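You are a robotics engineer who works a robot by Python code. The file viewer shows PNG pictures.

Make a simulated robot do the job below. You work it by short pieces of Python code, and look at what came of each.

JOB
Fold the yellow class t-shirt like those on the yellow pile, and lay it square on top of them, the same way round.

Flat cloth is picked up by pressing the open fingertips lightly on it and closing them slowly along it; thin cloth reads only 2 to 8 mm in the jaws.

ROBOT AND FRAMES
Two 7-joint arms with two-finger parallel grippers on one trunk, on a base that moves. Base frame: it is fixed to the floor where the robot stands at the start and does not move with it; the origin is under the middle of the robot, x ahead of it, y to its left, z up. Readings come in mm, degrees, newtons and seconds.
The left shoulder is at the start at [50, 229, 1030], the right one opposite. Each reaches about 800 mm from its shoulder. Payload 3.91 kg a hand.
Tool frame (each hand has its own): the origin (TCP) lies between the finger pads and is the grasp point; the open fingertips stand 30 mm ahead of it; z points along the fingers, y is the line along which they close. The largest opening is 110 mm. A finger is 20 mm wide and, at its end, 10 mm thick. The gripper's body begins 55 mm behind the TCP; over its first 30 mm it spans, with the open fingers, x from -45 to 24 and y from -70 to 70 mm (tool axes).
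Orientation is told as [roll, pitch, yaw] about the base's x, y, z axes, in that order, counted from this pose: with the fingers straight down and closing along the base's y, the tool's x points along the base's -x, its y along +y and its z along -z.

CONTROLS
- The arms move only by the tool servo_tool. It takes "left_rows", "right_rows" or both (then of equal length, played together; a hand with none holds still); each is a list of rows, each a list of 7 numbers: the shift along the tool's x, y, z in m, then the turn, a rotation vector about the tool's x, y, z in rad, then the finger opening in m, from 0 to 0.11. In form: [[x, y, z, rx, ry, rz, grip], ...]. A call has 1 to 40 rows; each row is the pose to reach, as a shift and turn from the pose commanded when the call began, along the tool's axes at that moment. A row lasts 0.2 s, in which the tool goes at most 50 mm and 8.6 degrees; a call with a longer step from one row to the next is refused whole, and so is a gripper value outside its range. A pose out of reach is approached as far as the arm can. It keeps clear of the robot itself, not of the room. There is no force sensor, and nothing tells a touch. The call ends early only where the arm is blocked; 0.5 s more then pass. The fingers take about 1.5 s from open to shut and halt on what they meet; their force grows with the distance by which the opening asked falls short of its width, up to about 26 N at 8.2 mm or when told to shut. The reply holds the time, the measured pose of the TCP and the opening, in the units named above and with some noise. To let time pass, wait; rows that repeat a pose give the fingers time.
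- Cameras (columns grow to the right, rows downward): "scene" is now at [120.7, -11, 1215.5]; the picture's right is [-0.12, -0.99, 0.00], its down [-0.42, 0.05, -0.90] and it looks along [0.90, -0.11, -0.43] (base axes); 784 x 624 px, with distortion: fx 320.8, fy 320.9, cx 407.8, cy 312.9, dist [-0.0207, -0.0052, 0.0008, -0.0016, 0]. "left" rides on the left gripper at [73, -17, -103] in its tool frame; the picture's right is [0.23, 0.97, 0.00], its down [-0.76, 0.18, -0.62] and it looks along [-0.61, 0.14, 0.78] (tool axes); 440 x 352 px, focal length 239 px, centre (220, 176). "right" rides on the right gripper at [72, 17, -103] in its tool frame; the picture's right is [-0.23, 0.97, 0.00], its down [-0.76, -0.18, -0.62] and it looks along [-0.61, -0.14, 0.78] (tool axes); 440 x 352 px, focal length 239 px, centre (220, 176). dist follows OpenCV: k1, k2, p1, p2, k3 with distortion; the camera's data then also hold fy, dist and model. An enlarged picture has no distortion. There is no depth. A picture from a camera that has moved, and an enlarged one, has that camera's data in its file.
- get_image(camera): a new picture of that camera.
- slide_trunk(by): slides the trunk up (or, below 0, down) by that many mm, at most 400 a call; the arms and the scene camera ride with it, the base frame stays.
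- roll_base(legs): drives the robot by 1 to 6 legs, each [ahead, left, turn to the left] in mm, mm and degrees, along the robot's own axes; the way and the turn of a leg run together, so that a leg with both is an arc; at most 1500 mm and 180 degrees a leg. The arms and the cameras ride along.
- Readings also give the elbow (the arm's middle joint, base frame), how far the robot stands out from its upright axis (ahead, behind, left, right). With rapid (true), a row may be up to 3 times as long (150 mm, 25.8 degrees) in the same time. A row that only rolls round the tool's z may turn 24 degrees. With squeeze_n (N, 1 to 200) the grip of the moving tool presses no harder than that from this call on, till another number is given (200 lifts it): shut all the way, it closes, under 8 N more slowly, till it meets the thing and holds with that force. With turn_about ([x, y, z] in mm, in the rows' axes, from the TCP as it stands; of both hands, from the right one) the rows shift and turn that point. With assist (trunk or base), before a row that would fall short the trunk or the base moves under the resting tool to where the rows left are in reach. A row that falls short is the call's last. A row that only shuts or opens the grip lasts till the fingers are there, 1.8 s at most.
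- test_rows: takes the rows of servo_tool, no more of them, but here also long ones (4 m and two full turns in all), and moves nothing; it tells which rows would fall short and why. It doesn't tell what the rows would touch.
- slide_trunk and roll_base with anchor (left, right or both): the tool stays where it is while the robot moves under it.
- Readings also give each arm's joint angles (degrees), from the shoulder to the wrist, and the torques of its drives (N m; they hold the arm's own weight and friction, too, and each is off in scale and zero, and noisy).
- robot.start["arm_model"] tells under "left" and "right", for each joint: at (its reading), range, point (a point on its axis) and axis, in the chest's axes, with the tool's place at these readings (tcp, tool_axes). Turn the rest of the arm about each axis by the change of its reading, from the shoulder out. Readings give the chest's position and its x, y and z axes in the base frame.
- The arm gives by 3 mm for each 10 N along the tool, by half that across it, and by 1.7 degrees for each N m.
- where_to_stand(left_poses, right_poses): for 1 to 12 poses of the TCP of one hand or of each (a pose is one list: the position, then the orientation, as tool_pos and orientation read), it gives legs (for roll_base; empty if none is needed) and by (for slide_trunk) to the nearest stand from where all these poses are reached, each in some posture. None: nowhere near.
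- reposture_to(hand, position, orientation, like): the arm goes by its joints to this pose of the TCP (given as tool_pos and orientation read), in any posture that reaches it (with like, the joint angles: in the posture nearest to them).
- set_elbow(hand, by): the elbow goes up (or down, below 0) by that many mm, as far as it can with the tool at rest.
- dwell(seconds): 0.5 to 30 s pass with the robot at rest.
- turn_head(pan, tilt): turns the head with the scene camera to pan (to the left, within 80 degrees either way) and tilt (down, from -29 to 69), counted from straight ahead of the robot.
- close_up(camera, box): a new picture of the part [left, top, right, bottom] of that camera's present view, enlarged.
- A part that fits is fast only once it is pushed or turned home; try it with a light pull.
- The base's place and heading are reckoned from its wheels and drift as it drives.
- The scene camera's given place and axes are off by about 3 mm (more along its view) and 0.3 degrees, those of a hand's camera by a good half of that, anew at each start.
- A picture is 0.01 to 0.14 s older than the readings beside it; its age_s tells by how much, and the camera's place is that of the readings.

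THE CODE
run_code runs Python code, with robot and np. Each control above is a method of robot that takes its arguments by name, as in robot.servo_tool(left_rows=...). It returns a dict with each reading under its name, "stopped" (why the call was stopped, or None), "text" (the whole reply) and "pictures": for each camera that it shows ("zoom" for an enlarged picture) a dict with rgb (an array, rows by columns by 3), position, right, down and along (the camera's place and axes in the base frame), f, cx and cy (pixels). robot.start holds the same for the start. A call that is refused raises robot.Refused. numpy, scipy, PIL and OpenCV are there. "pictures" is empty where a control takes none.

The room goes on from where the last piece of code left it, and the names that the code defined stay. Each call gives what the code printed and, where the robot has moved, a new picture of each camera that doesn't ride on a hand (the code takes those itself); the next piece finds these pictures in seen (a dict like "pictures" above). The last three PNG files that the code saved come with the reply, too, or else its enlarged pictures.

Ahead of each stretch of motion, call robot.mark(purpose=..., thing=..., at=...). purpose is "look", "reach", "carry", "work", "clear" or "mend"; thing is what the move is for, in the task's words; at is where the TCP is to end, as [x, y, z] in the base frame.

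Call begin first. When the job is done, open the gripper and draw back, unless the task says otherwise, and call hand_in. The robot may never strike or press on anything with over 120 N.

Request:
begin()

```text
The code runs in /workdir/runs/start0.
clock: 0.0
left_tool_pos: [396.1, 130.4, 1076.4]
left_orientation: [0.0, 0.1, -0.2]
left_grip_width: 109.9
left_joint angles: [111.2, 33.1, -72.7, 98.0, -66.3, 114.9, -107.3]
left_joint torques: [9.25, -0.17, 5.6, -1.64, -0.02, 0.0, 0.05]
left_elbow: [299.9, 382.0, 1133.1]
right_tool_pos: [379.7, -245.0, 1033.5]
right_orientation: [0.0, 0.2, 0.0]
right_grip_width: 109.9
right_joint angles: [-21.7, 135.6, 40.3, 109.8, -47.4, 84.7, -137.5]
right_joint torques: [8.39, 4.04, 4.03, -3.84, -0.06, -0.01, 0.04]
right_elbow: [150.0, -436.9, 1239.0]
trunk travel left (down, up): [-250.0, 253.0]
robot x, y, heading: [0.5, 0.7, 0.2]
stands out: [440.0, 300.0, 450.0, 510.0]
chest position: [-0.0, 0.2, 1029.9]
chest axes: [[1.0, 0.0, 0.0], [0.0, 1.0, 0.0], [0.0, 0.0, 1.0]]
head pan, tilt: [-6.8, 25.3]
at 0 s; pictures: scene
```

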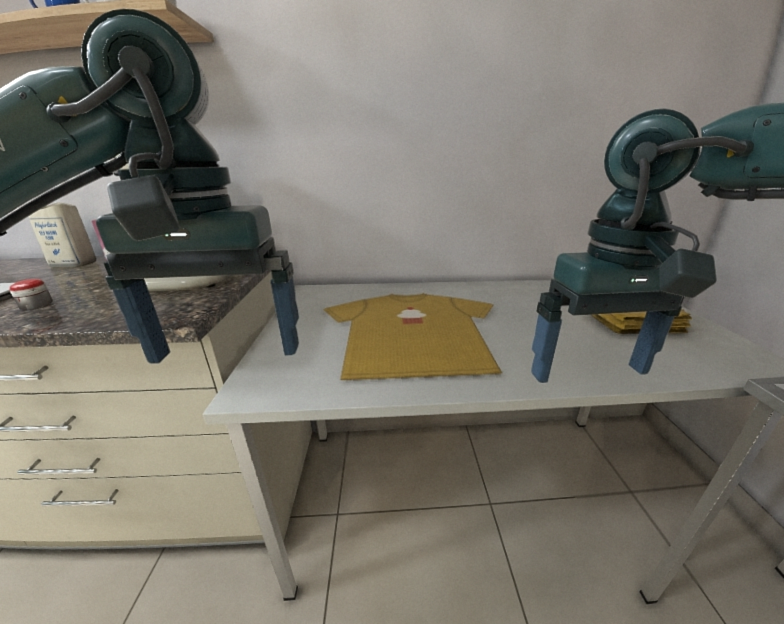

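```python
from PIL import Image
import cv2, json
print(robot.start.keys())
print({k:v for k,v in robot.start['pictures']['scene'].items() if k!='rgb'})
print(robot.start['arm_model'])
def save(p,name): Image.fromarray(np.asarray(p['rgb']).astype(np.uint8)).save(name)
r=robot.close_up(camera='scene',box=[300,260,520,410]); z1=r['pictures']['zoom']; save(z1,'z1.png')
r=robot.close_up(camera='scene',box=[580,270,720,370]); z2=r['pictures']['zoom']; save(z2,'z2.png')
r=robot.get_image(camera='right'); pr=r['pictures']['right']; save(pr,'r.png')
print(r['text'])
print({k:v for k,v in z1.items() if k!='rgb'}, z1['rgb'].shape)
```

```text
dict_keys(['stopped', 'text', 'clock', 'left_tool_pos', 'left_orientation', 'left_grip_width', 'left_joint angles', 'left_joint torques', 'left_elbow', 'right_tool_pos', 'right_orientation', 'right_grip_width', 'right_joint angles', 'right_joint torques', 'right_elbow', 'trunk travel left (down, up)', 'robot x, y, heading', 'stands out', 'chest position', 'chest axes', 'head pan, tilt', 'pictures', 'arm_model'])
{'position': array([ 120.7,  -11. , 1215.5]), 'right': array([-0.1188, -0.9929,  0.    ]), 'down': array([-0.4239,  0.0507, -0.9043]), 'along': array([ 0.8979, -0.1074, -0.427 ]), 'f': 320.8, 'cx': 407.8, 'cy': 312.9, 'fy': 320.9, 'dist': array([-0.0207, -0.0052,  0.0008, -0.0016,  0.    ]), 'model': 'radial', 'age_s': 0.111}
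{'left': {'at': [111.16, 33.07, -72.66, 97.96, -66.28, 114.88, -107.26], 'range': [[-66.0, 170.0], [-23.0, 147.0], [-147.0, 147.0], [2.0, 144.0], [-164.0, 164.0], [-115.0, 115.0], [-172.0, 172.0]], 'point': [[50.0, 164.6, 0.0], [50.0, 229.0, 0.0], [122.7, 279.8, 28.1], [299.8, 382.2, 103.1], [341.9, 307.5, 150.7], [396.3, 130.5, 236.3], [396.2, 130.5, 181.3]], 'axis': [[0.0, -1.0, 0.0], [-0.361, 0.0, 0.9326], [-0.7815, -0.5457, -0.3025], [0.4963, -0.2497, -0.8315], [-0.2664, 0.8677, -0.4196], [0.9561, 0.293, -0.0011], [0.0014, -0.0008, 1.0]], 'slides': [False, False, False, False, False, False, False], 'tcp': [396.0, 130.6, 46.3], 'tool_axes': [[-1.0, 0.004, 0.0014], [0.004, 1.0, 0.0008], [-0.0014, 0.0008, -1.0]]}, 'right': {'at': [-21.74, 135.61, 40.35, 109.83, -47.43, 84.75, -137.53], 'range': [[-66.0, 170.0], [-23.0, 147.0], [-147.0, 147.0], [2.0, 144.0], [-164.0, 164.0], [-115.0, 115.0], [-172.0, 172.0]], 'point': [[50.0, -164.6, 0.0], [50.0, -229.0, 0.0], [74.6, -294.1, 61.7], [149.6, -436.6, 208.6], [230.9, -382.0, 212.9], [380.7, -244.8, 193.5], [380.4, -244.9, 138.5]], 'axis': [[0.0, -1.0, 0.0], [-0.9289, 0.0, 0.3704], [0.2647, -0.6995, 0.6638], [-0.404, 0.5446, 0.735], [0.7339, 0.6725, -0.095], [-0.6754, 0.7374, 0.0027], [-0.0044, -0.0003, -1.0]], 'slides': [False, False, False, False, False, False, False], 'tcp': [379.8, -244.9, 3.5], 'tool_axes': [[-1.0, -0.0003, 0.0044], [-0.0003, 1.0, -0.0003], [-0.0044, -0.0003, -1.0]]}}
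taken
{'position': array([ 120.7,  -11. , 1215.5]), 'right': array([-0.1188, -0.9929,  0.    ]), 'down': array([-0.4239,  0.0507, -0.9043]), 'along': array([ 0.8979, -0.1074, -0.427 ]), 'f': 1137.8, 'cx': 383.2, 'cy': 236.1, 'age_s': 0.111} (630, 784, 3)
at 0 s; pictures: z1.png, z2.png, r.png
```

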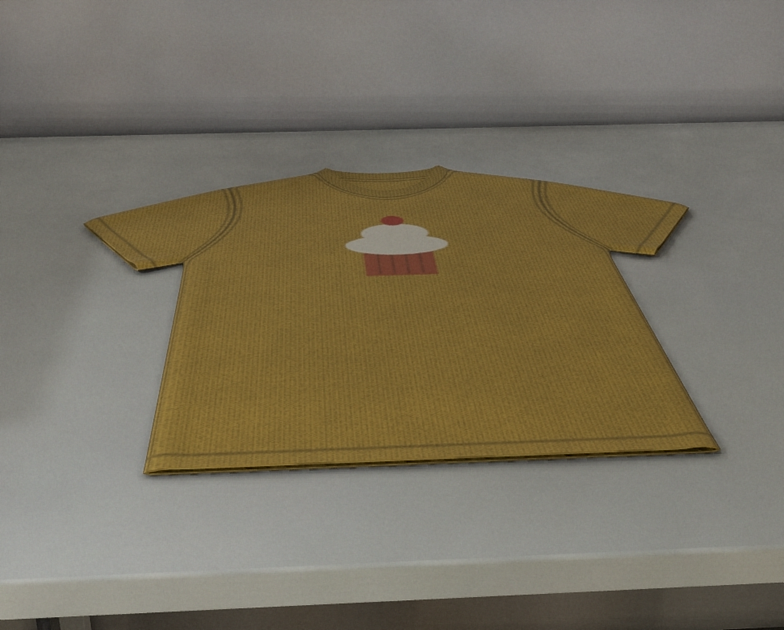

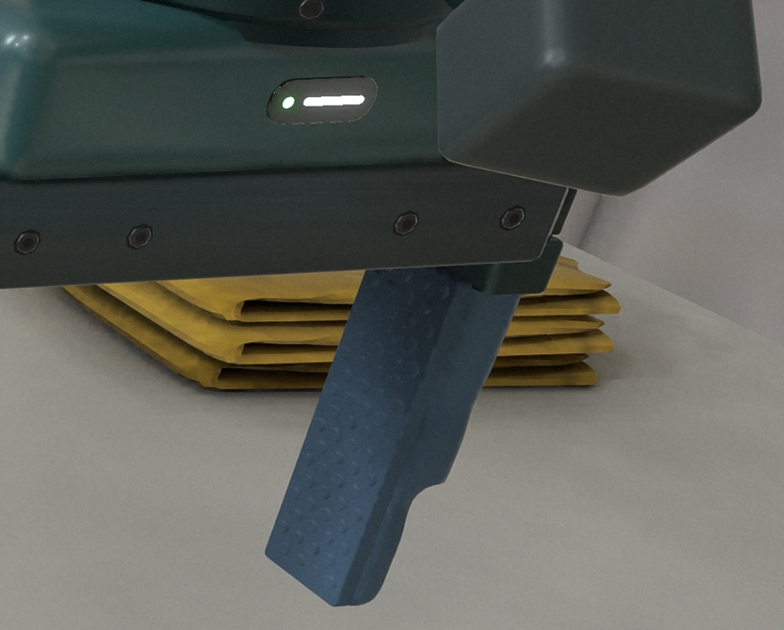

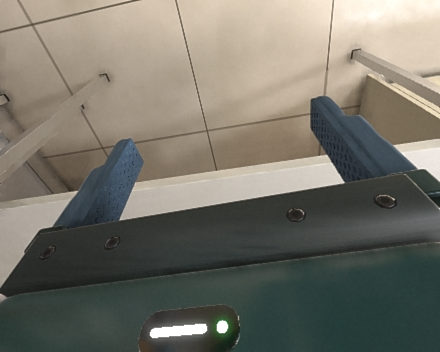

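```python
def ray(p,u,v):
    if 'dist' in p and p.get('dist') is not None:
        K=np.array([[p['f'],0,p['cx']],[0,p.get('fy',p['f']),p['cy']],[0,0,1]])
        x,y=cv2.undistortPoints(np.array([[[u,v]]],float),K,np.array(p['dist'],float))[0,0]
    else:
        x=(u-p['cx'])/p['f']; y=(v-p['cy'])/p['f']
    d=np.array(p['right'])*x+np.array(p['down'])*y+np.array(p['along'])
    return np.array(p['position'],float),d/np.linalg.norm(d)
def hit(p,u,v,z):
    o,d=ray(p,u,v); return o+d*(z-o[2])/d[2]
def proj(p,X):
    X=np.array(X,float)-p['position']; c=np.array([X@p['right'],X@p['down'],X@p['along']])
    if 'dist' in p and p.get('dist') is not None:
        K=np.array([[p['f'],0,p['cx']],[0,p.get('fy',p['f']),p['cy']],[0,0,1]])
        return cv2.projectPoints(c[None],np.zeros(3),np.zeros(3),K,np.array(p['dist'],float))[0][0,0]
    return np.array([p['cx']+p['f']*c[0]/c[2],p['cy']+p['f']*c[1]/c[2]])
s0=robot.start['pictures']['scene']
za=robot.close_up(camera='scene',box=[170,380,410,624])['pictures']['zoom']; save(za,'za.png')
zb=robot.close_up(camera='scene',box=[500,330,784,624])['pictures']['zoom']; save(zb,'zb.png')
pl=robot.get_image(camera='left')['pictures']['left']; save(pl,'l.png')
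print(hit(s0,290,598,0),hit(s0,650,602,0),hit(s0,322,440,0),hit(s0,582,426,0))
for z in (650,700,720,750): print(z,hit(s0,205,414,z),hit(s0,745,386,z),hit(s0,300,285,z))
```

```text
[663.75504091 290.86669838   0.        ] [ 505.50834538 -815.97064647    0.        ] [1297.63953408  265.52481963    0.        ] [ 1226.99371023 -1041.9006983      0.        ]
650 [784.99970974 417.71874068 650.        ] [  711.02208313 -1054.93834884   650.        ] [1704.05052781  349.88273432  650.        ]
700 [726.26410322 379.8125744  700.        ] [ 658.82738082 -962.63610756  700.        ] [1564.05490201  317.97444658  700.        ]
720 [702.76986061 364.65010788 720.        ] [ 637.94949989 -925.71521105  720.        ] [1508.05665169  305.21113148  720.        ]
750 [667.5284967  341.90640811 750.        ] [ 606.63267851 -870.33386629  750.        ] [1424.05927621  286.06615884  750.        ]
at 0 s; pictures: za.png, zb.png, l.png
```

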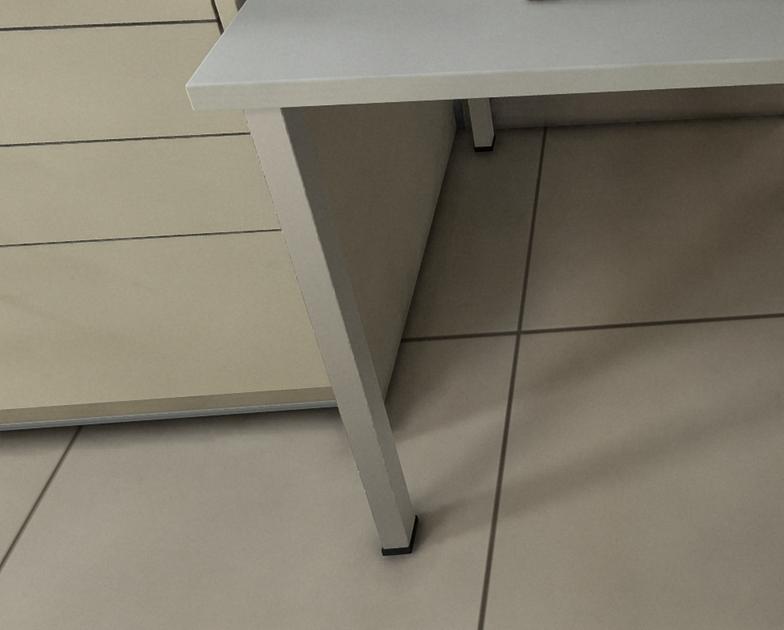

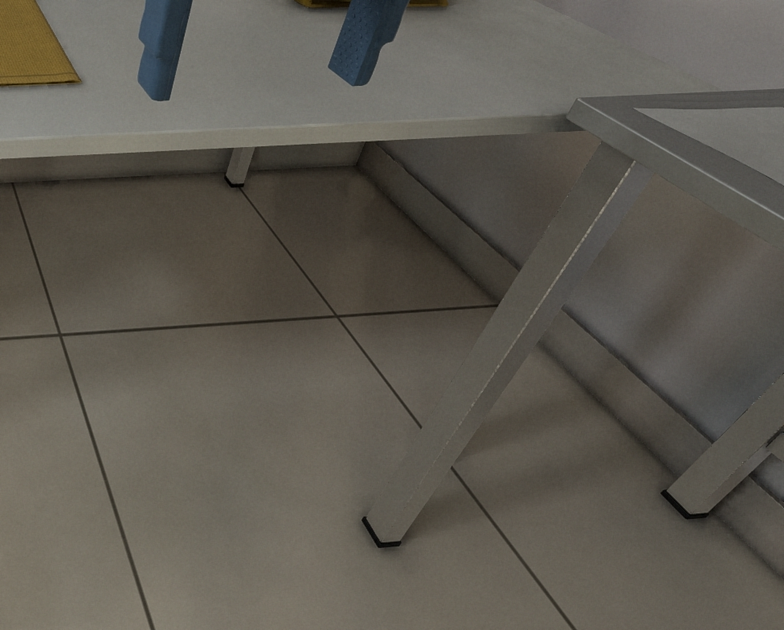

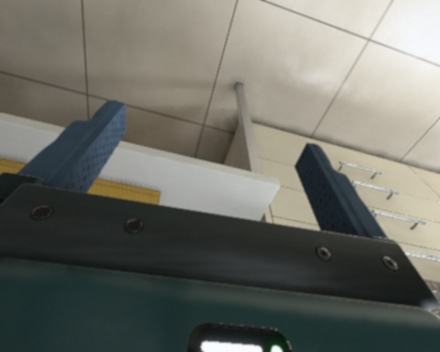

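```python
def tri(obs):
    A=np.zeros((3,3));b=np.zeros(3)
    R=[ray(*o) for o in obs]
    for o,d in R:
        M=np.eye(3)-np.outer(d,d);A+=M;b+=M@o
    X=np.linalg.solve(A,b)
    return X.round(1),[round(float(np.linalg.norm(np.cross(X-o,d))),1) for o,d in R]
zl=robot.close_up(camera='left',box=[130,150,300,250])['pictures']['zoom']; save(zl,'zl.png')
print(tri([(za,187,86),(pl,280,181)]))
print(tri([(z1,145,474),(pl,160,191)]))
print(hit(za,382,553,0),hit(za,411,553,0),hit(za,417,520,0))
```

```text
(array([593.2, 297.3, 812.7]), [0.2, 0.2])
(array([688.5,  64.3, 796.5]), [0.4, 0.4])
[661.12029638 309.46041219   0.        ] [656.86239067 273.87392584   0.        ] [690.56108981 273.06263363   0.        ]
at 0 s; pictures: zl.png
```

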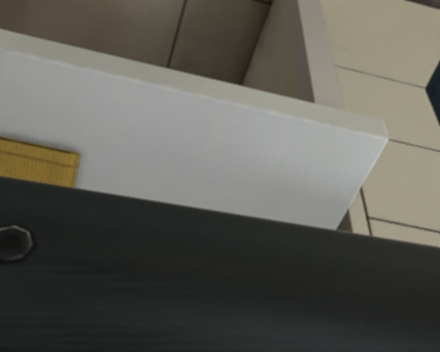

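```python
print(tri([(za,187,86),(zl,388,138)]))
print(tri([(z1,144.5,472),(zl,81,153)]))
Z=800
pts={'hemL':(144.5,473),'hemR':(720,450),'pitL':(184,263),'pitR':(611,251),'slvLlo':(139,270),'slvLhi':(83,224),'slvRlo':(656,254),'slvRhi':(689,206),'shL':(230,187),'shR':(538,180),'nkL':(324,169),'nkR':(440,166)}
for k,(u,v) in pts.items(): print(k,hit(z1,u,v,Z).round(0))
print('pile',hit(z2,212,388,Z),hit(z2,597,386,Z),hit(z2,65,290,Z))
print('edge',hit(za,187,86,Z),hit(zb,0,142,Z),hit(zb,560,115,Z), 'back',hit(z1,0,138,Z),hit(z1,780,122,Z))
print(hit(zb,578,98,Z))
```

```text
(array([621.4, 314.4, 789.1]), [0.8, 0.8])
(array([691.4,  65.9, 794.5]), [1.0, 1.0])
hemL [684.  64. 800.]
hemR [ 666. -284.  800.]
pitL [963.  52. 800.]
pitR [ 943. -300.  800.]
slvLlo [954.  87. 800.]
slvLhi [1050.  142.  800.]
slvRlo [ 933. -336.  800.]
slvRhi [1025. -398.  800.]
shL [1119.   15.  800.]
shR [1101. -277.  800.]
nkL [1154.  -76.  800.]
nkR [1148. -190.  800.]
pile [ 796.74220657 -666.20310069  800.        ] [ 775.48606347 -861.40634599  800.        ] [ 911.90149648 -665.50014057  800.        ]
edge [608.17200102 306.80028481 800.        ] [ 579.87542375 -165.13090038  800.        ] [ 550.30584997 -761.20324958  800.        ] back [1280.7298015   254.02385434  800.        ] [1231.33982845 -577.76275103  800.        ]
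[ 573.25863864 -812.10725671  800.        ]
at 0 s; pictures: none, as the robot has not moved
```

```python
robot.mark(purpose='look',thing='room in front of the table',at=[380,-245,1033])
r=robot.turn_head(pan=-40,tilt=60); print(r['text'])
```

```text
clock: 1.4
left_tool_pos: [396.1, 130.4, 1076.4]
left_orientation: [0.0, 0.1, -0.2]
left_grip_width: 109.9
left_joint angles: [111.2, 33.1, -72.7, 98.0, -66.3, 114.9, -107.3]
left_joint torques: [9.34, -0.22, 5.45, -1.63, -0.01, -0.01, 0.05]
left_elbow: [299.9, 382.0, 1133.1]
right_tool_pos: [379.7, -245.0, 1033.5]
right_orientation: [0.0, 0.3, 0.0]
right_grip_width: 109.9
right_joint angles: [-21.7, 135.6, 40.3, 109.8, -47.4, 84.7, -137.5]
right_joint torques: [8.67, 4.25, 3.91, -4.29, -0.08, 0.01, 0.06]
right_elbow: [150.0, -436.9, 1239.0]
trunk travel left (down, up): [-250.0, 253.0]
robot x, y, heading: [0.5, 0.7, 0.2]
stands out: [440.0, 300.0, 450.0, 510.0]
chest position: [-0.0, 0.2, 1029.9]
chest axes: [[1.0, 0.0, 0.0], [0.0, 1.0, 0.0], [0.0, 0.0, 1.0]]
head pan, tilt: [-39.9, 60.0]
at 1 s; pictures: scene
```

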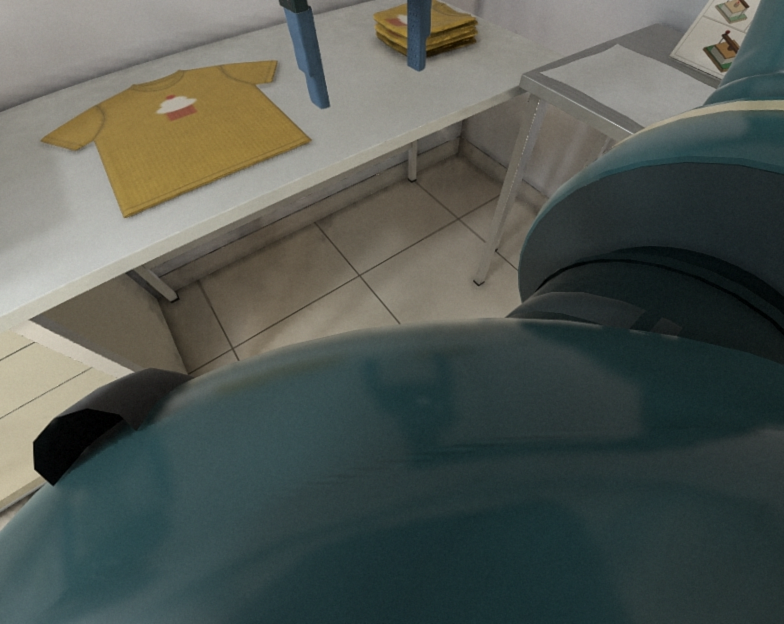

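```python
s1=seen['scene']; print({k:v for k,v in s1.items() if k!='rgb'})
z3=robot.close_up(camera='scene',box=[360,0,490,90])['pictures']['zoom']; save(z3,'z3.png')
z4=robot.close_up(camera='scene',box=[650,0,784,110])['pictures']['zoom']; save(z4,'z4.png')
z5=robot.close_up(camera='scene',box=[500,0,784,200])['pictures']['zoom']; save(z5,'z5.png')
```

```text
{'position': array([  80.4,  -42.8, 1165.9]), 'right': array([-0.6421, -0.7666,  0.    ]), 'down': array([-0.6638,  0.556 , -0.5002]), 'along': array([ 0.3835, -0.3212, -0.8659]), 'f': 320.8, 'cx': 407.8, 'cy': 312.9, 'fy': 320.9, 'dist': array([-0.0207, -0.0052,  0.0008, -0.0016,  0.    ]), 'model': 'radial', 'age_s': 0.116}
at 1 s; pictures: z3.png, z4.png, z5.png
```

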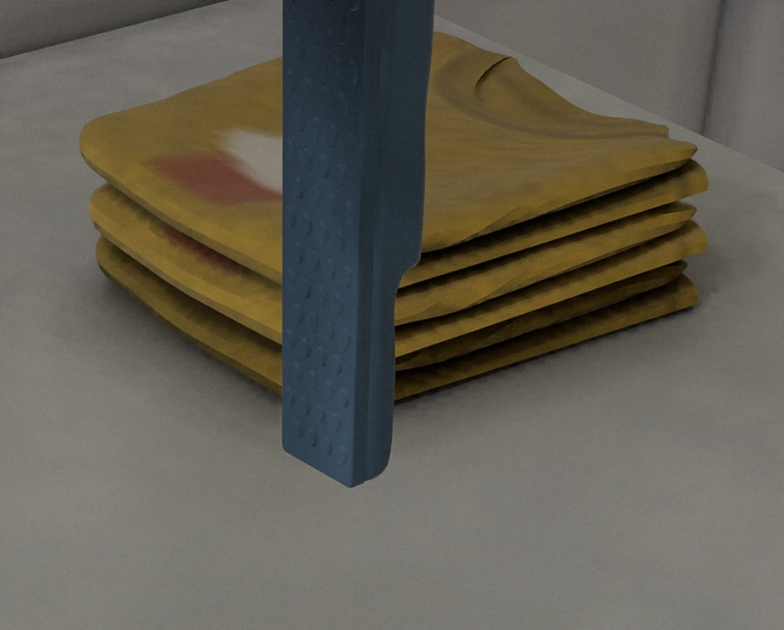

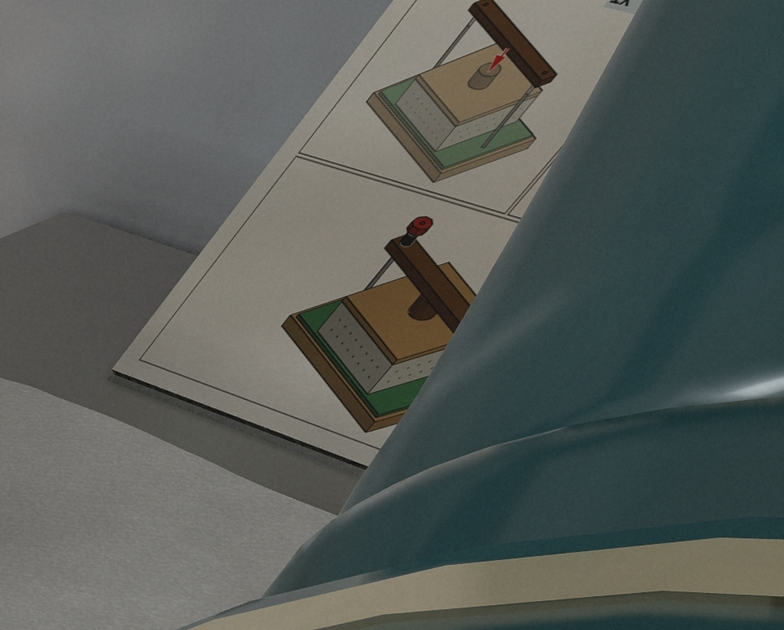

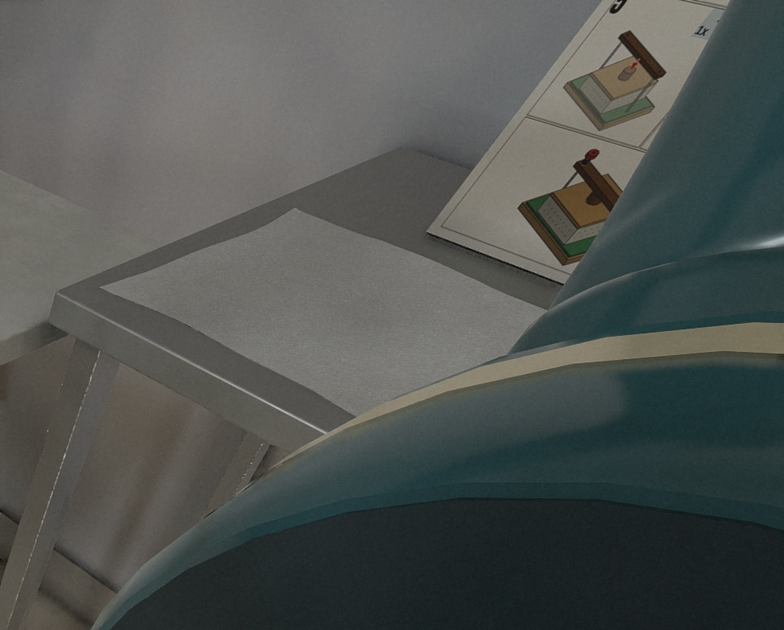

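```python
z6=robot.close_up(camera='scene',box=[30,40,330,230])['pictures']['zoom']; save(z6,'z6.png')
print('bottom right',tri([(z2,597,386),(z3,696,305)]))
for Z in (790,):
    print(hit(z2,212,388,Z),hit(z2,597,386,Z),hit(z3,696,305,Z),hit(z3,100,275,Z),hit(z3,340,420,Z))
for Z in (840,850,860):
    print(Z,hit(z3,82,135,Z),hit(z3,696,147,Z),hit(z3,445,33,Z),hit(z3,512,58,Z),hit(z3,668,127,Z))
```

```text
bottom right (array([ 838.7, -944.1,  760.1]), [0.6, 0.6])
[ 813.01277713 -681.97212838  790.        ] [ 791.24505416 -881.87340606  790.        ] [ 783.3434024 -878.8734528  790.       ] [ 985.28098372 -688.10956059  790.        ] [ 802.55589109 -679.01654352  790.        ]
840 [ 986.55124242 -684.34951884  840.        ] [ 801.47496363 -884.13806745  840.        ] [ 975.29184765 -892.84144376  840.        ] [ 931.11627139 -895.11975329  840.        ] [ 825.38720451 -891.07192942  840.        ]
850 [ 958.74666303 -664.66404726  850.        ] [ 779.34931271 -858.32223231  850.        ] [ 947.83275445 -866.75855196  850.        ] [ 905.012673   -868.96695325  850.        ] [ 802.52782419 -865.04333386  850.        ]
860 [ 930.94208364 -644.97857568  860.        ] [ 757.22366178 -832.50639716  860.        ] [ 920.37366124 -840.67566016  860.        ] [ 878.90907462 -842.81415321  860.        ] [ 779.66844388 -839.01473829  860.        ]
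at 1 s; pictures: z6.png
```

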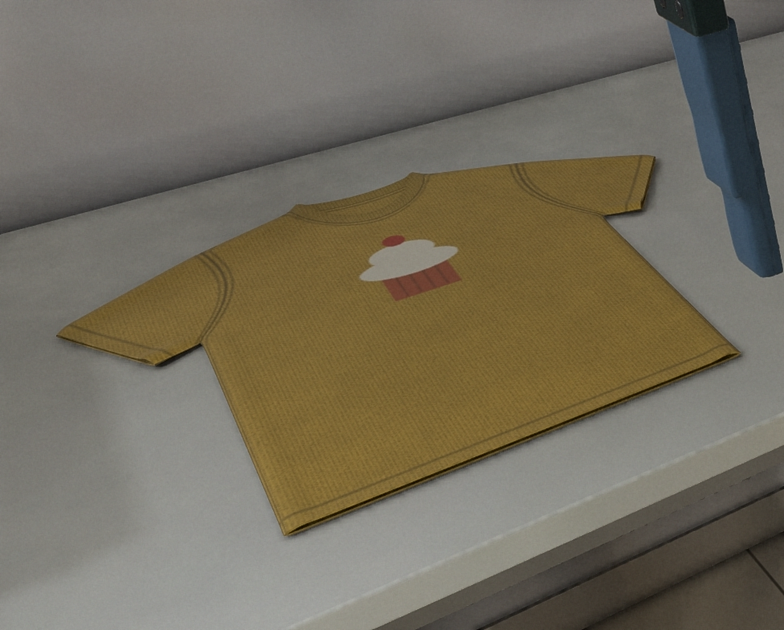

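```python
def projN(p,X):
    X=X-p['position']; c=np.stack([X@p['right'],X@p['down'],X@p['along']],-1)
    x=c[...,0]/c[...,2]; y=c[...,1]/c[...,2]
    if 'dist' in p and p.get('dist') is not None:
        k1,k2,p1,p2,k3=p['dist']; r2=x*x+y*y; k=1+k1*r2+k2*r2**2+k3*r2**3
        x,y=x*k+2*p1*x*y+p2*(r2+2*x*x), y*k+p1*(r2+2*y*y)+2*p2*x*y
    u=p['cx']+p['f']*x; v=p['cy']+p.get('fy',p['f'])*y
    u[c[...,2]<=0]=-1e3
    return u,v
def ortho(p,z,x0,x1,y0,y1,s=1.0,name=None,grid=50,gain=1.3):
    # up = +x, left=+y
    xs=np.arange(x1,x0,-1/s); ys=np.arange(y1,y0,-1/s)
    Y,X=np.meshgrid(ys,xs)
    u,v=projN(p,np.stack([X,Y,np.full_like(X,z)],-1))
    im=cv2.remap(np.asarray(p['rgb']).astype(np.uint8),u.astype(np.float32),v.astype(np.float32),cv2.INTER_LINEAR)
    im=np.clip(im*gain,0,255).astype(np.uint8)
    if grid:
        ov=im.copy()
        for x in range(int(np.ceil(x0/grid))*grid,int(x1),grid):
            r_=int((x1-x)*s); cv2.line(ov,(0,r_),(im.shape[1],r_),(0,0,255),1)
        for y in range(int(np.ceil(y0/grid))*grid,int(y1),grid):
            c_=int((y1-y)*s); cv2.line(ov,(c_,0),(c_,im.shape[0]),(0,0,255),1)
        im=cv2.addWeighted(ov,0.3,im,0.7,0)
        for x in range(int(np.ceil(x0/grid))*grid,int(x1),grid):
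            cv2.putText(im,str(x),(2,int((x1-x)*s)-2),0,0.4,(255,255,255),1)
        for y in range(int(np.ceil(y0/grid))*grid,int(y1),grid):
            cv2.putText(im,str(y),(int((y1-y)*s)+2,12),0,0.4,(255,255,255),1)
    if name: Image.fromarray(im).save(name)
    return im
ortho(z6,790,600,1250,-480,220,1.2,'o1.png')
ortho(z3,840,740,1040,-950,-630,2.5,'o2.png')
print(tri([(z1,144.5,473),(z6,286,535)]),tri([(z1,720,450),(z6,742,355)]),tri([(z1,392,220),(z6,394,241)]))
```

```text
(array([731.5,  70. , 765.5]), [0.6, 0.6]) (array([ 728. , -315.1,  752.7]), [0.4, 0.4]) (array([1108.4, -138.5,  762.9]), [0.9, 0.9])
at 1 s; pictures: o1.png, o2.png
```

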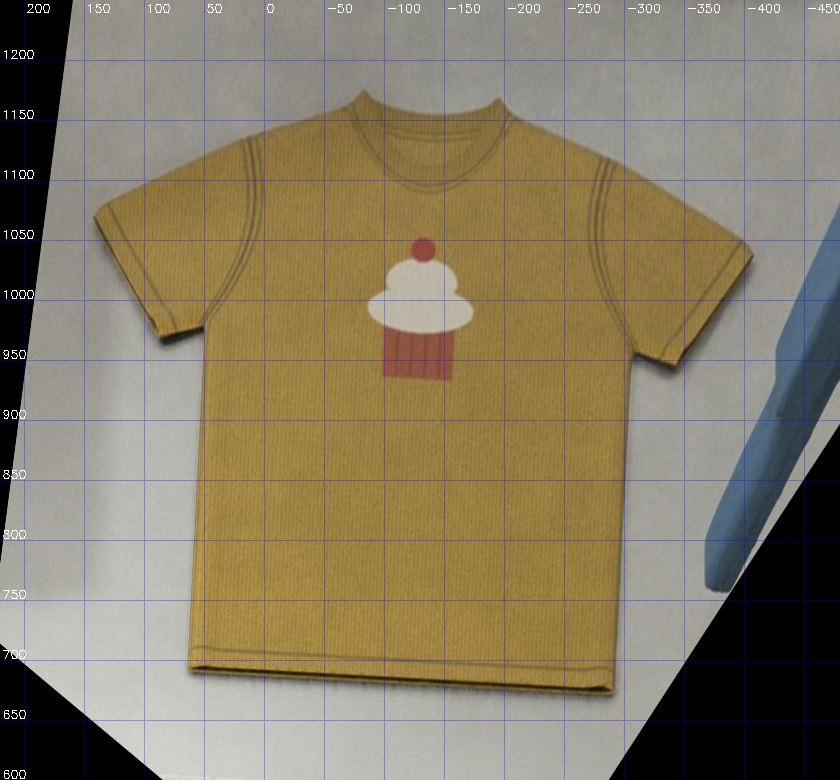

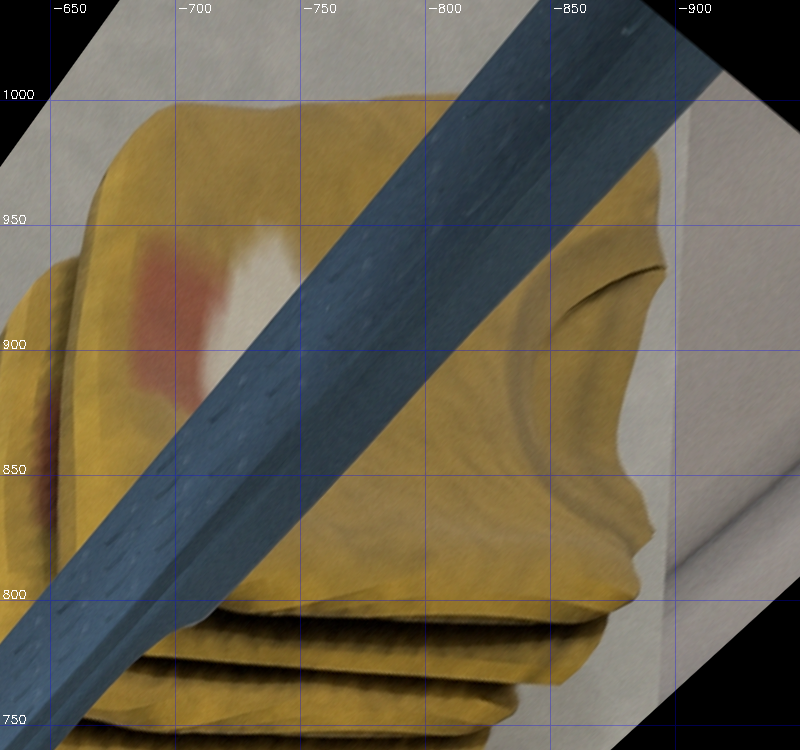

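```python
print('side table leg', hit(zb,380,546,0),hit(zb,400,545,0),hit(zb,363,519,0))
for Z in (800,830,860): print(Z,hit(z5,57,291,Z).round(),hit(z5,325,432,Z).round(),hit(zb,578,98,Z).round(),hit(zb,784,215,Z).round())
for x in (1000,1100,1200,1300):
    r=robot.where_to_stand(left_poses=[[x,-100,820,0,0,0]],right_poses=[[x,-500,820,0,0,0]])
    print(x,r.get('text'))
```

```text
side table leg [ 503.25546168 -804.72271577    0.        ] [ 500.66922778 -836.51648164    0.        ] [ 537.07219743 -805.41559905    0.        ]
800 [ 573. -814.  800.] [ 271. -796.  800.] [ 573. -812.  800.] [ 411. -807.  800.]
830 [ 533. -751.  830.] [ 255. -734.  830.] [ 541. -754.  830.] [ 390. -750.  830.]
860 [ 492. -688.  860.] [ 240. -673.  860.] [ 508. -696.  860.] [ 369. -692.  860.]
1000 legs: [[450.0, -300.0, 0.0]]
by: 0.0
1100 legs: None
by: None
1200 legs: None
by: None
1300 legs: None
by: None
at 1 s; pictures: scene
```

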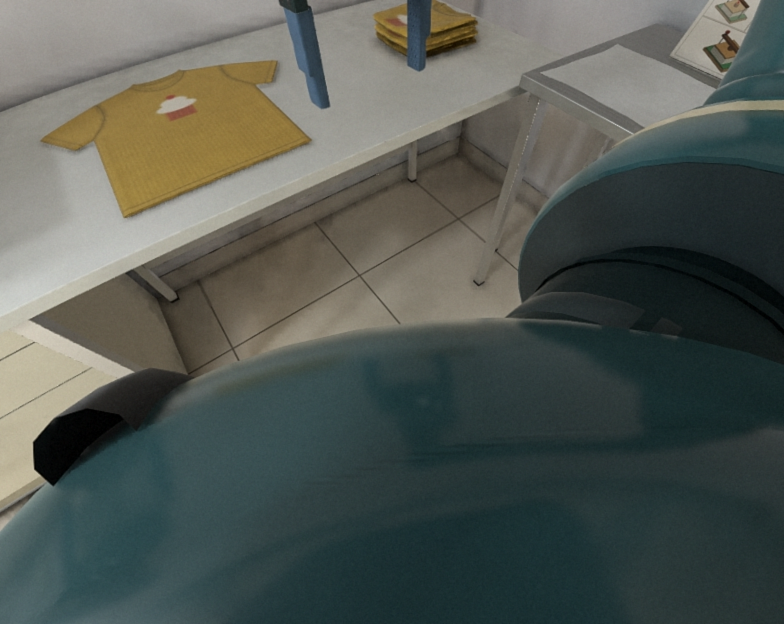

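```python
for x in (940,970,1020,1040,1060,1080):
    r=robot.where_to_stand(left_poses=[[x,-100,820,0,0,0]],right_poses=[[x,-500,820,0,0,0]])
    print(x,r.get('legs'),r.get('by'))
for P in ([[1100,-300,1000,0,0,0]],[[1100,-300,820,0,0,0]],[[1150,-300,820,0,0,0]],[[1200,-300,820,0,0,0]],[[1250,-300,820,0,0,0]],[[-1300,200,820,0,0,0]]):
    r=robot.where_to_stand(left_poses=P); print(P,r.get('legs'),r.get('by'))
from scipy.spatial.transform import Rotation as Ro, Slerp
AM=robot.start['arm_model']
R0=np.diag([-1.,1,-1])
def Rt(rpy): return Ro.from_euler('xyz',rpy,degrees=True).as_matrix()@R0
def rpy_of(R): return Ro.from_matrix(R@R0.T).as_euler('xyz',degrees=True)
def fk(hand,q):
    m=AM[hand]; R=np.eye(3); t=np.zeros(3); P=[]
    for i in range(7):
        p=np.array(m['point'][i]); a=np.array(m['axis'][i]); a=a/np.linalg.norm(a)
        P.append(R@p+t)
        Ri=Ro.from_rotvec(a*np.radians(q[i]-m['at'][i])).as_matrix()
        t=R@(p-Ri@p)+t; R=R@Ri
    return R@np.array(m['tcp'])+t, R@np.array(m['tool_axes']).T, np.array(P)
print(fk('left',AM['left']['at'])[:2], Rt([0,0.1,-0.2]))
for h in ('left','right'):
    P=fk(h,AM[h]['at'])[2]; print(np.linalg.norm(P[3]-P[1]),np.linalg.norm(P[5]-P[3]))
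    print(h,[ (e,round(float(np.linalg.norm(np.diff(fk(h,[0,0,0,e,0,0,0])[2][[1,5]],axis=0))))) for e in (2,20,40,90,144)])
    print(fk(h,[0,0,0,0,0,0,0]))
```

```text
940 [[450.0, -150.0, 0.0]] 0.0
970 [[450.0, -225.0, 0.0]] 0.0
1020 [[450.0, -300.0, 0.0]] 0.0
1040 [[450.0, -300.0, 0.0]] 0.0
1060 [[450.0, -300.0, 0.0]] 0.0
1080 None None
[[1100, -300, 1000, 0, 0, 0]] [[375.0, -300.0, 0.0], [0.0, 0.0, -60.0]] 100.0
[[1100, -300, 820, 0, 0, 0]] [[375.0, -300.0, 0.0], [0.0, 0.0, -60.0]] 0.0
[[1150, -300, 820, 0, 0, 0]] [[375.0, -300.0, 0.0], [0.0, 0.0, -60.0]] 0.0
[[1200, -300, 820, 0, 0, 0]] None None
[[1250, -300, 820, 0, 0, 0]] None None
[[-1300, 200, 820, 0, 0, 0]] [[-900.0, -150.0, 0.0]] 0.0
(array([396. , 130.6,  46.3]), array([[-1.0e+00,  4.0e-03, -1.4e-03],
       [ 4.0e-03,  1.0e+00,  8.0e-04],
       [ 1.4e-03,  8.0e-04, -1.0e+00]])) [[-9.99992385e-01  3.49065142e-03 -1.74531773e-03]
 [ 3.49064610e-03  9.99993908e-01  6.09233293e-06]
 [ 1.74532837e-03  0.00000000e+00 -9.99998477e-01]]
310.6443142888664 300.67820007443174
left [(2, 611), (20, 608), (40, 587), (90, 460), (144, 227)]
(array([  49.86481199,  229.1623209 , -800.00818998]), array([[-1.00000896e+00,  1.68738104e-04, -1.34796027e-04],
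       [ 1.69840345e-04,  1.00000830e+00,  1.30125026e-04],
       [ 1.31619166e-04,  1.35703186e-04, -1.00000128e+00]]), array([[  50.        ,  164.6       ,    0.        ],
       [  50.        ,  229.        ,    0.        ],
       [  49.96284715,  229.04074403,  -93.03513831],
       [  69.97832792,  229.09879169, -310.00183428],
       [  49.95455417,  229.14173515, -406.00863945],
       [  49.9367207 ,  229.11075487, -610.00795005],
       [  49.89397872,  229.1527961 , -665.00800828]]))
310.6957997784972 300.7032756722148
right [(2, 611), (20, 608), (40, 587), (90, 460), (144, 227)]
(array([  50.24794614, -228.96703319, -800.09237098]), array([[-1.00000972e+00, -2.99835861e-06, -5.83473005e-05],
       [-4.31536941e-06,  1.00000009e+00, -5.04845853e-05],
       [ 5.82575193e-05, -5.18039112e-05, -1.00000972e+00]]), array([[  50.        , -164.6       ,    0.        ],
       [  50.        , -229.        ,    0.        ],
       [  49.99774442, -228.94551874,  -93.00568277],
       [  70.07145659, -229.02250186, -310.04922714],
       [  50.14986538, -229.07637806, -406.0308259 ],
       [  50.16585181, -229.02034423, -610.0902207 ],
       [  50.26181099, -229.00071955, -665.09104257]]))
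at 1 s; pictures: scene
```

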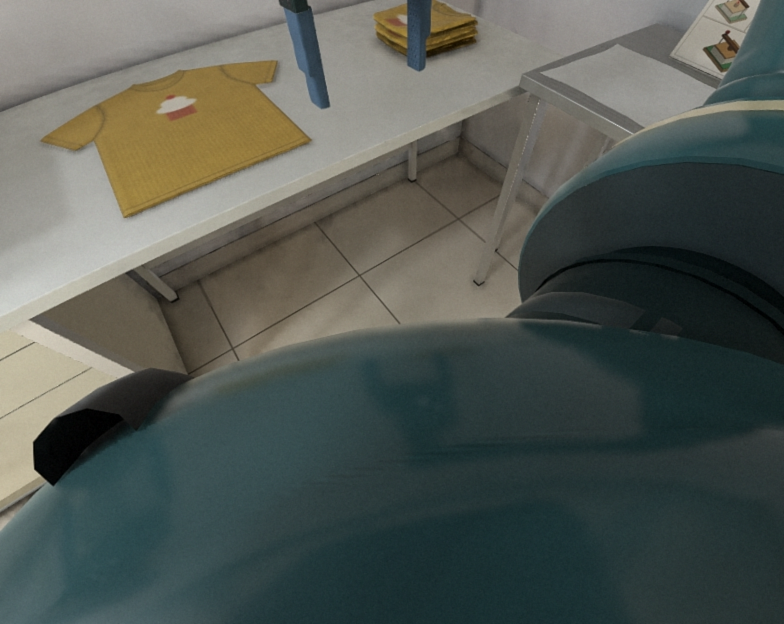

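```python
from scipy.optimize import least_squares
def Rz(a): return Ro.from_euler('z',a,degrees=True).as_matrix()
def Ry(a): return Ro.from_euler('y',a,degrees=True).as_matrix()
def Rx(a): return Ro.from_euler('x',a,degrees=True).as_matrix()
def ik(hand,pos,R,base,q0,w=0.02):
    Rb=Rz(base[2]); o=np.array([base[0],base[1],base[3]])
    p=Rb.T@(np.array(pos)-o); Rr=Rb.T@R
    rg=np.array(AM[hand]['range'])
    q0=np.clip(q0,rg[:,0]+.5,rg[:,1]-.5)
    def f(q):
        t,Rq,_=fk(hand,q); u,_,vt=np.linalg.svd(Rq)
        return np.r_[t-p,200*Ro.from_matrix(Rr.T@u@vt).as_rotvec(),w*(q-q0)]
    s=least_squares(f,q0,bounds=(rg[:,0],rg[:,1]),max_nfev=60)
    t,Rq,P=fk(hand,s.x)
    return s.x,float(np.linalg.norm(s.fun[:6])),(np.vstack([P,t])@Rb.T+o)
def segd(a,b,c,d):
    s=np.linspace(0,1,15)[:,None]; A=a+(b-a)*s; B=c+(d-c)*s
    return np.min(np.linalg.norm(A[:,None]-B[None],axis=-1))
def armgap(PL,PR):
    S=[(1,3),(3,5),(5,7)]
    return min(segd(PL[i],PL[j],PR[k],PR[l]) for i,j in S for k,l in S)
qL=np.array(AM['left']['at']);qR=np.array(AM['right']['at'])
for base in ([430,-310,-3,1150],[420,-290,-15,1150],[410,-270,-25,1150],[420,-200,-15,1150],[420,-200,-25,1150]):
    a=ik('left',[1020,-375,820],Rz(-25)@Ry(-25)@R0,base,qL); b=ik('right',[700,-275,820],Rz(-3)@Ry(-15)@R0,base,qR)
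    print(base,a[0].round(),round(a[1],1),b[0].round(),round(b[1],1),round(armgap(a[2],b[2])))
print((Ry(-25)@R0)[:,2])
```

```text
[430, -310, -3, 1150] [  78.    4. -101.   61. -113.   54. -135.] 0.0 [ -66.  147.   47.  141. -119.   38.  -66.] 166.1 251
[420, -290, -15, 1150] [  77.   19. -100.   72. -118.   57. -126.] 0.0 [ -66.  147.   48.  140. -119.   34.  -78.] 188.7 286
[410, -270, -25, 1150] [  77.   31.  -98.   79. -121.   58. -120.] 0.0 [ -66.  147.   50.  140. -118.   31.  -88.] 208.1 316
[420, -200, -15, 1150] [  78.    1. -102.   51. -112.   55. -129.] 0.0 [ -66.  147.   43.  139. -123.   37.  -78.] 124.4 270
[420, -200, -25, 1150] [  78.   18. -100.   67. -118.   59. -119.] 0.0 [ -66.  147.   46.  139. -120.   34.  -89.] 156.2 301
[ 0.42261826  0.         -0.90630779]
at 1 s; pictures: none, as the robot has not moved
```

```python
rng=np.random.default_rng(0)
def margin(hand,q):
    rg=np.array(AM[hand]['range']); return float(np.min(np.minimum(q-rg[:,0],rg[:,1]-q)))
def allik(hand,pos,R,base,n=14):
    rg=np.array(AM[hand]['range']); out=[]
    for i in range(n):
        q0=rg.mean(1)+(rng.random(7)-.5)*(rg[:,1]-rg[:,0])*.7
        q,e,P=ik(hand,pos,R,base,q0)
        if e<1: out.append((margin(hand,q),q.round(),P[3].round()))
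    return sorted(out,key=lambda a:-a[0])
import time
t=time.time()
for base in ([420,-260,-15,1150],):
    for o in allik('right',[700,-275,820],Rz(-3)@Ry(-15)@R0,base): print('R',o)
    for o in allik('left',[1020,-375,820],Rz(-25)@Ry(-25)@R0,base): print('L',o)
print(time.time()-t)
print(fk('right',[40,40,-60,90,0,0,0])[2].round()); print(fk('left',[40,40,-60,90,0,0,0])[2].round())
```

```text
R (25.874157813764203, array([  72.,    3., -107.,  116., -128.,   87.,  -74.]), array([ 694., -567., 1049.]))
R (24.023791401202743, array([  67.,    4., -103.,  116.,   49.,  -91.,  103.]), array([ 683., -571., 1025.]))
R (20.691364126972363, array([  85.,   -2., -116.,  116.,   59.,  -75.,  115.]), array([ 714., -544., 1116.]))
R (17.270707295478335, array([  92.,   -6., -120.,  116., -118.,   68.,  -62.]), array([ 718., -527., 1149.]))
R (15.672647342429613, array([  56.,    6.,  -94.,  116., -139.,   99.,  -86.]), array([ 653., -572.,  973.]))
R (3.166385464552974, array([  -1.,  -12.,  -53.,  116.,  -20., -112.,   31.]), array([ 436., -416.,  850.]))
R (2.172532441106924, array([  29.,    3.,  -74.,  116.,   16., -113.,   69.]), array([ 558., -531.,  880.]))
R (0.8003396402481968, array([   6.,   -7.,  -58.,  116.,  -11., -114.,   41.]), array([ 465., -450.,  848.]))
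L (35.868912039815655, array([  79.,   13., -103.,   66.,   65.,  -55.,   55.]), array([ 831.,  -81., 1088.]))
L (34.547529767365525, array([  84.,   12., -111.,   66., -109.,   51., -123.]), array([ 833.,  -88., 1109.]))
L (31.74072657396245, array([ 54.,   9., -58.,  66.,  33., -75.,  36.]), array([784., -89., 979.]))
L (29.33926271323412, array([ 51.,   6., -51.,  66.,  28., -77.,  32.]), array([773., -98., 965.]))
L (22.85518800902101, array([ 45.,  -0., -36.,  66.,  15., -80.,  24.]), array([ 746., -123.,  941.]))
L (19.485331286319308, array([  56.,   10.,  -61.,   66., -145.,   74., -142.]), array([789., -86., 985.]))
L (11.764366504650004, array([ 39., -11., -17.,  66.,  -2., -82.,  11.]), array([ 709., -169.,  927.]))
L (8.501047000315296, array([ 38., -14., -12.,  66.,  -7., -81.,   7.]), array([ 700., -182.,  927.]))
1.1280410289764404
[[  50. -165.    0.]
 [  50. -229.    0.]
 [  96. -289.  -55.]
 [ 218. -415. -184.]
 [ 299. -364. -206.]
 [ 450. -229. -227.]
 [ 490. -192. -233.]]
[[  50.  165.    0.]
 [  50.  229.    0.]
 [  96.  289.  -55.]
 [ 217.  415. -184.]
 [ 298.  364. -206.]
 [ 450.  229. -227.]
 [ 490.  192. -233.]]
at 1 s; pictures: none, as the robot has not moved
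```

```python
def interp(keys,n):
    out=[]
    for (p0,Ra),(p1,Rb) in zip(keys[:-1],keys[1:]):
        sl=Slerp([0,1],Ro.from_matrix([Ra,Rb]))
        for t in np.linspace(0,1,n+1)[1:]: out.append((np.array(p0)*(1-t)+np.array(p1)*t,sl(t).as_matrix()))
    return [keys[0]]+out
def ikm(hand,pos,R,base,q0):
    rg=np.array(AM[hand]['range']); Rb=Rz(base[2]); o=np.array([base[0],base[1],base[3]])
    p=Rb.T@(np.array(pos)-o); Rr=Rb.T@R; q0=np.clip(q0,rg[:,0]+.5,rg[:,1]-.5)
    def f(q):
        t,Rq,P=fk(hand,q); u,_,vt=np.linalg.svd(Rq); m=np.minimum(q-rg[:,0],rg[:,1]-q)
        return np.r_[t-p,200*Ro.from_matrix(Rr.T@u@vt).as_rotvec(),0.02*(q-q0),0.05*np.maximum(0,20-m)]
    s=least_squares(f,q0,bounds=(rg[:,0],rg[:,1]),max_nfev=60); t,Rq,P=fk(hand,s.x)
    return s.x,float(np.linalg.norm(s.fun[:6])),(np.vstack([P,t])@Rb.T+o)
def sim(KL,KR,base,qL,qR,n=4,verbose=True):
    A=interp(KL,n);B=interp(KR,n); worst=[0,999,999]
    for i,((pl_,Rl),(pr_,Rr)) in enumerate(zip(A,B)):
        qL,el,PL=ikm('left',pl_,Rl,base,qL); qR,er,PR=ikm('right',pr_,Rr,base,qR); g=armgap(PL,PR)
        worst=[max(worst[0],el,er),min(worst[1],margin('left',qL),margin('right',qR)),min(worst[2],g)]
        if verbose and i%n==0: print(' ',i//n,qL.round(),round(el),qR.round(),round(er),'gap',round(g),'elb z',PL[3][2].round(),PR[3][2].round())
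    return np.round(worst,1)
KL=[([1020,-378,820],Rz(-20)@Ry(-25)@R0),([1050,-280,1100],Ry(-30)@Rz(30)@R0),([1110,-150,1330],Ry(-55)@Rz(87)@R0),([720,-130,980],Ry(-10)@Rz(87)@R0),([860,-140,830],Ry(20)@Rz(87)@R0)]
KR=[([695,-272,820],Rz(-3)@Ry(-10)@R0),([800,-480,1030],Ry(-25)@Rz(40)@R0),([1090,-530,1240],Ry(-55)@Rz(87)@R0),([700,-510,890],Ry(-10)@Rz(87)@R0),([770,-515,830],Ry(20)@Rz(87)@R0)]
for base in ([425,-310,-3,1180],[425,-280,-12,1180],[415,-260,-20,1180]):
    print(base); print(sim(KL,KR,base,np.array([84,12,-111,66,-109,51,-123.]),np.array([72,3,-107,116,-128,87,-74.])))
```

```text
[425, -310, -3, 1180]
  0 [  78.   -1. -111.   54. -108.   49. -129.] 0 [  67.    3. -106.  111. -127.   87.  -66.] 0 gap 201 elb z 1111.0 1053.0
  1 [ 106.   16.  -99.   73. -101.   75.  -88.] 0 [ 101.   50.  -96.  136. -109.   84. -135.] 0 gap 312 elb z 1258.0 1218.0
  2 [ 119.   27.  -90.   64. -109.   71.  -51.] 0 [ 141.   21. -147.   89. -118.   29. -172.] 45 gap 389 elb z 1317.0 1398.0
  3 [ 93.  59. -97. 144. -99.  87.  -5.] 15 [ 111.   43. -141.  143. -123.   58. -164.] 0 gap 380 elb z 1187.0 1249.0
  4 [  76.   38. -100.   86.  -84.   83.  -43.] 0 [ 107.   25. -147.  120.  -98.   44. -172.] 75 gap 376 elb z 1113.0 1246.0
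[ 74.5   0.  201.3]
[425, -280, -12, 1180]
  0 [  80.    8. -112.   62. -112.   50. -119.] 0 [  68.    2. -108.  110. -127.   85.  -74.] 0 gap 229 elb z 1120.0 1058.0
  1 [ 107.   25. -100.   81. -102.   78.  -81.] 0 [ 101.   44.  -97.  130. -108.   79. -144.] 0 gap 312 elb z 1261.0 1222.0
  2 [ 121.   37.  -91.   74. -112.   77.  -44.] 0 [ 137.   12. -147.   81. -117.   19. -172.] 50 gap 390 elb z 1313.0 1392.0
  3 [ 85.  61. -88. 144. -96.  93.   3.] 36 [ 118.   32. -147.  137. -118.   46. -171.] 0 gap 372 elb z 1167.0 1291.0
  4 [ 70.  48. -94.  94. -88.  83. -35.] 0 [ 107.   17. -147.  117. -101.   42. -172.] 92 gap 373 elb z 1102.0 1252.0
[ 92.2   0.  228.8]
[415, -260, -20, 1180]
  0 [  81.   16. -113.   67. -114.   50. -113.] 0 [  69.   -1. -108.  107. -125.   82.  -82.] 0 gap 240 elb z 1126.0 1063.0
  1 [ 108.   34. -102.   85. -103.   80.  -77.] 0 [ 100.   37.  -96.  121. -106.   75. -153.] 0 gap 312 elb z 1260.0 1223.0
  2 [ 123.   46.  -92.   79. -114.   81.  -42.] 0 [ 132.    2. -147.   70. -116.   12. -172.] 58 gap 392 elb z 1306.0 1375.0
  3 [ 82.  65. -85. 144. -95.  96.   7.] 47 [ 119.   21. -147.  130. -116.   39. -172.] 13 gap 360 elb z 1161.0 1308.0
  4 [ 66.  56. -90.  99. -88.  82. -32.] 0 [ 108.    9. -147.  112. -103.   39. -172.] 110 gap 373 elb z 1104.0 1257.0
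[110.2   0.  239.8]
at 1 s; pictures: none, as the robot has not moved
```

```python
KL=[([1020,-378,820],Rz(-20)@Ry(-25)@R0),([1050,-280,1100],Ry(-30)@Rz(30)@R0),([1120,-150,1330],Ry(-45)@Rz(87)@R0),([720,-130,980],Ry(10)@Rz(87)@R0),([860,-140,830],Ry(25)@Rz(87)@R0),([1050,-150,820],Rz(87)@R0)]
KR=[([695,-272,820],Rz(-3)@Ry(-10)@R0),([800,-480,1030],Ry(-25)@Rz(40)@R0),([1100,-530,1240],Ry(-45)@Rz(87)@R0),([700,-510,890],Ry(10)@Rz(87)@R0),([770,-515,830],Ry(25)@Rz(87)@R0),([965,-530,820],Rz(87)@R0)]
for base in ([425,-290,-10,1210],):
    print(base); print(sim(KL,KR,base,np.array([84,12,-111,66,-109,51,-123.]),np.array([85,-2,-116,116,59,-75,115.])))
    # other yaw for the right hand, same wrist branch as now
    KR2=[(p,R@Rz(180)) for p,R in KR]
    print(sim(KL,KR2,base,np.array([84,12,-111,66,-109,51,-123.]),np.array([72,3,-107,116,-128,87,106.])))
```

```text
[425, -290, -10, 1210]
  0 [  76.    5. -113.   56. -112.   47. -122.] 0 [  76.   -4. -119.  107.   57.  -72.  115.] 0 gap 220 elb z 1130.0 1126.0
  1 [ 104.   24. -101.   81. -105.   75.  -80.] 0 [ 117.   39. -120.  131.   71.  -63.   46.] 0 gap 312 elb z 1276.0 1314.0
  2 [ 118.   32.  -91.   63. -104.   79.  -52.] 0 [ 115.   18. -106.   57.   92.  -57.  -55.] 0 gap 388 elb z 1341.0 1332.0
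  3 [  96.   63. -107.  139.  -87.   81.   -8.] 0 [  98.   40. -128.  123.   88.  -63.  -18.] 0 gap 380 elb z 1220.0 1233.0
  4 [  76.   41. -109.   84.  -77.   77.  -43.] 0 [  85.   28. -123.   89.  107.  -72.  -43.] 0 gap 384 elb z 1146.0 1176.0
  5 [  76.   24. -106.   46.  -85.   65.  -60.] 0 [  81.   14. -118.   51.  102.  -61.  -60.] 0 gap 389 elb z 1133.0 1151.0
[  0.    4.6 220.1]
  0 [  76.    5. -113.   56. -112.   47. -122.] 0 [  65.    1. -110.  107. -130.   82.  108.] 0 gap 221 elb z 1130.0 1072.0
  1 [ 104.   24. -101.   81. -105.   75.  -80.] 0 [ 101.   44. -103.  131. -113.   76.   41.] 0 gap 312 elb z 1276.0 1251.0
  2 [ 118.   32.  -91.   63. -104.   79.  -52.] 0 [109.  19. -94.  57. -98.  63. -55.] 0 gap 388 elb z 1341.0 1308.0
  3 [  96.   63. -107.  139.  -87.   81.   -8.] 0 [  88.   45. -116.  123.  -97.   71.  -19.] 0 gap 380 elb z 1220.0 1195.0
  4 [  76.   41. -109.   84.  -77.   77.  -43.] 0 [  79.   31. -113.   89.  -80.   78.  -42.] 0 gap 384 elb z 1146.0 1150.0
  5 [  76.   24. -106.   46.  -85.   65.  -60.] 0 [  77.   15. -109.   51.  -86.   65.  -60.] 0 gap 389 elb z 1133.0 1136.0
[  0.    4.6 220.6]
at 1 s; pictures: none, as the robot has not moved
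```

```python
def leg_to(cur,tgt):
    d=Rz(-cur[2])[:2,:2]@(np.array(tgt[:2])-np.array(cur[:2])); th=tgt[2]-cur[2]
    k=np.sinc(np.radians(th)/2/np.pi)
    v=Rz(-th/2)[:2,:2]@d/k
    return [float(v[0]),float(v[1]),float(th)]
robot.mark(purpose='reach',thing='yellow class t-shirt',at=[820,-230,1256])
r=robot.slide_trunk(by=180); print(r['stopped'])
lg=leg_to(r['robot x, y, heading'],[418,-290,-10]); print(lg)
r=robot.roll_base(legs=[lg]); print(r['stopped'])
r=robot.turn_head(pan=-5,tilt=50); print(r['text']); S=r
```

```text
None
[441.3874893256935, -254.3117019824413, -10.2]
stopped in leg 1: the robot was blocked (the scanner: something stands in the base's way); the commanded pose is now the measured one
clock: 13.1
left_tool_pos: [817.0, -222.2, 1256.6]
left_orientation: [0.0, 0.1, -9.8]
left_grip_width: 109.9
left_joint angles: [111.2, 33.1, -72.7, 97.9, -66.2, 114.9, -107.3]
left_joint torques: [9.43, -0.2, 5.51, -1.59, -0.05, 0.0, 0.05]
left_elbow: [764.0, 42.0, 1313.1]
right_tool_pos: [738.4, -590.1, 1213.6]
right_orientation: [0.0, 0.3, -9.6]
right_grip_width: 109.9
right_joint angles: [-21.7, 135.7, 40.3, 109.8, -47.4, 84.8, -137.6]
right_joint torques: [8.51, 3.83, 4.05, -3.96, -0.08, 0.0, 0.01]
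right_elbow: [479.0, -740.2, 1418.0]
trunk travel left (down, up): [-430.0, 73.0]
robot x, y, heading: [410.9, -286.2, -9.9]
stands out: [440.0, 300.0, 450.0, 510.0]
chest position: [404.8, -285.0, 1209.6]
chest axes: [[0.986, -0.167, 0.0], [0.167, 0.986, 0.0], [0.0, 0.0, 1.0]]
head pan, tilt: [-4.9, 50.0]
at 13 s; pictures: scene
```

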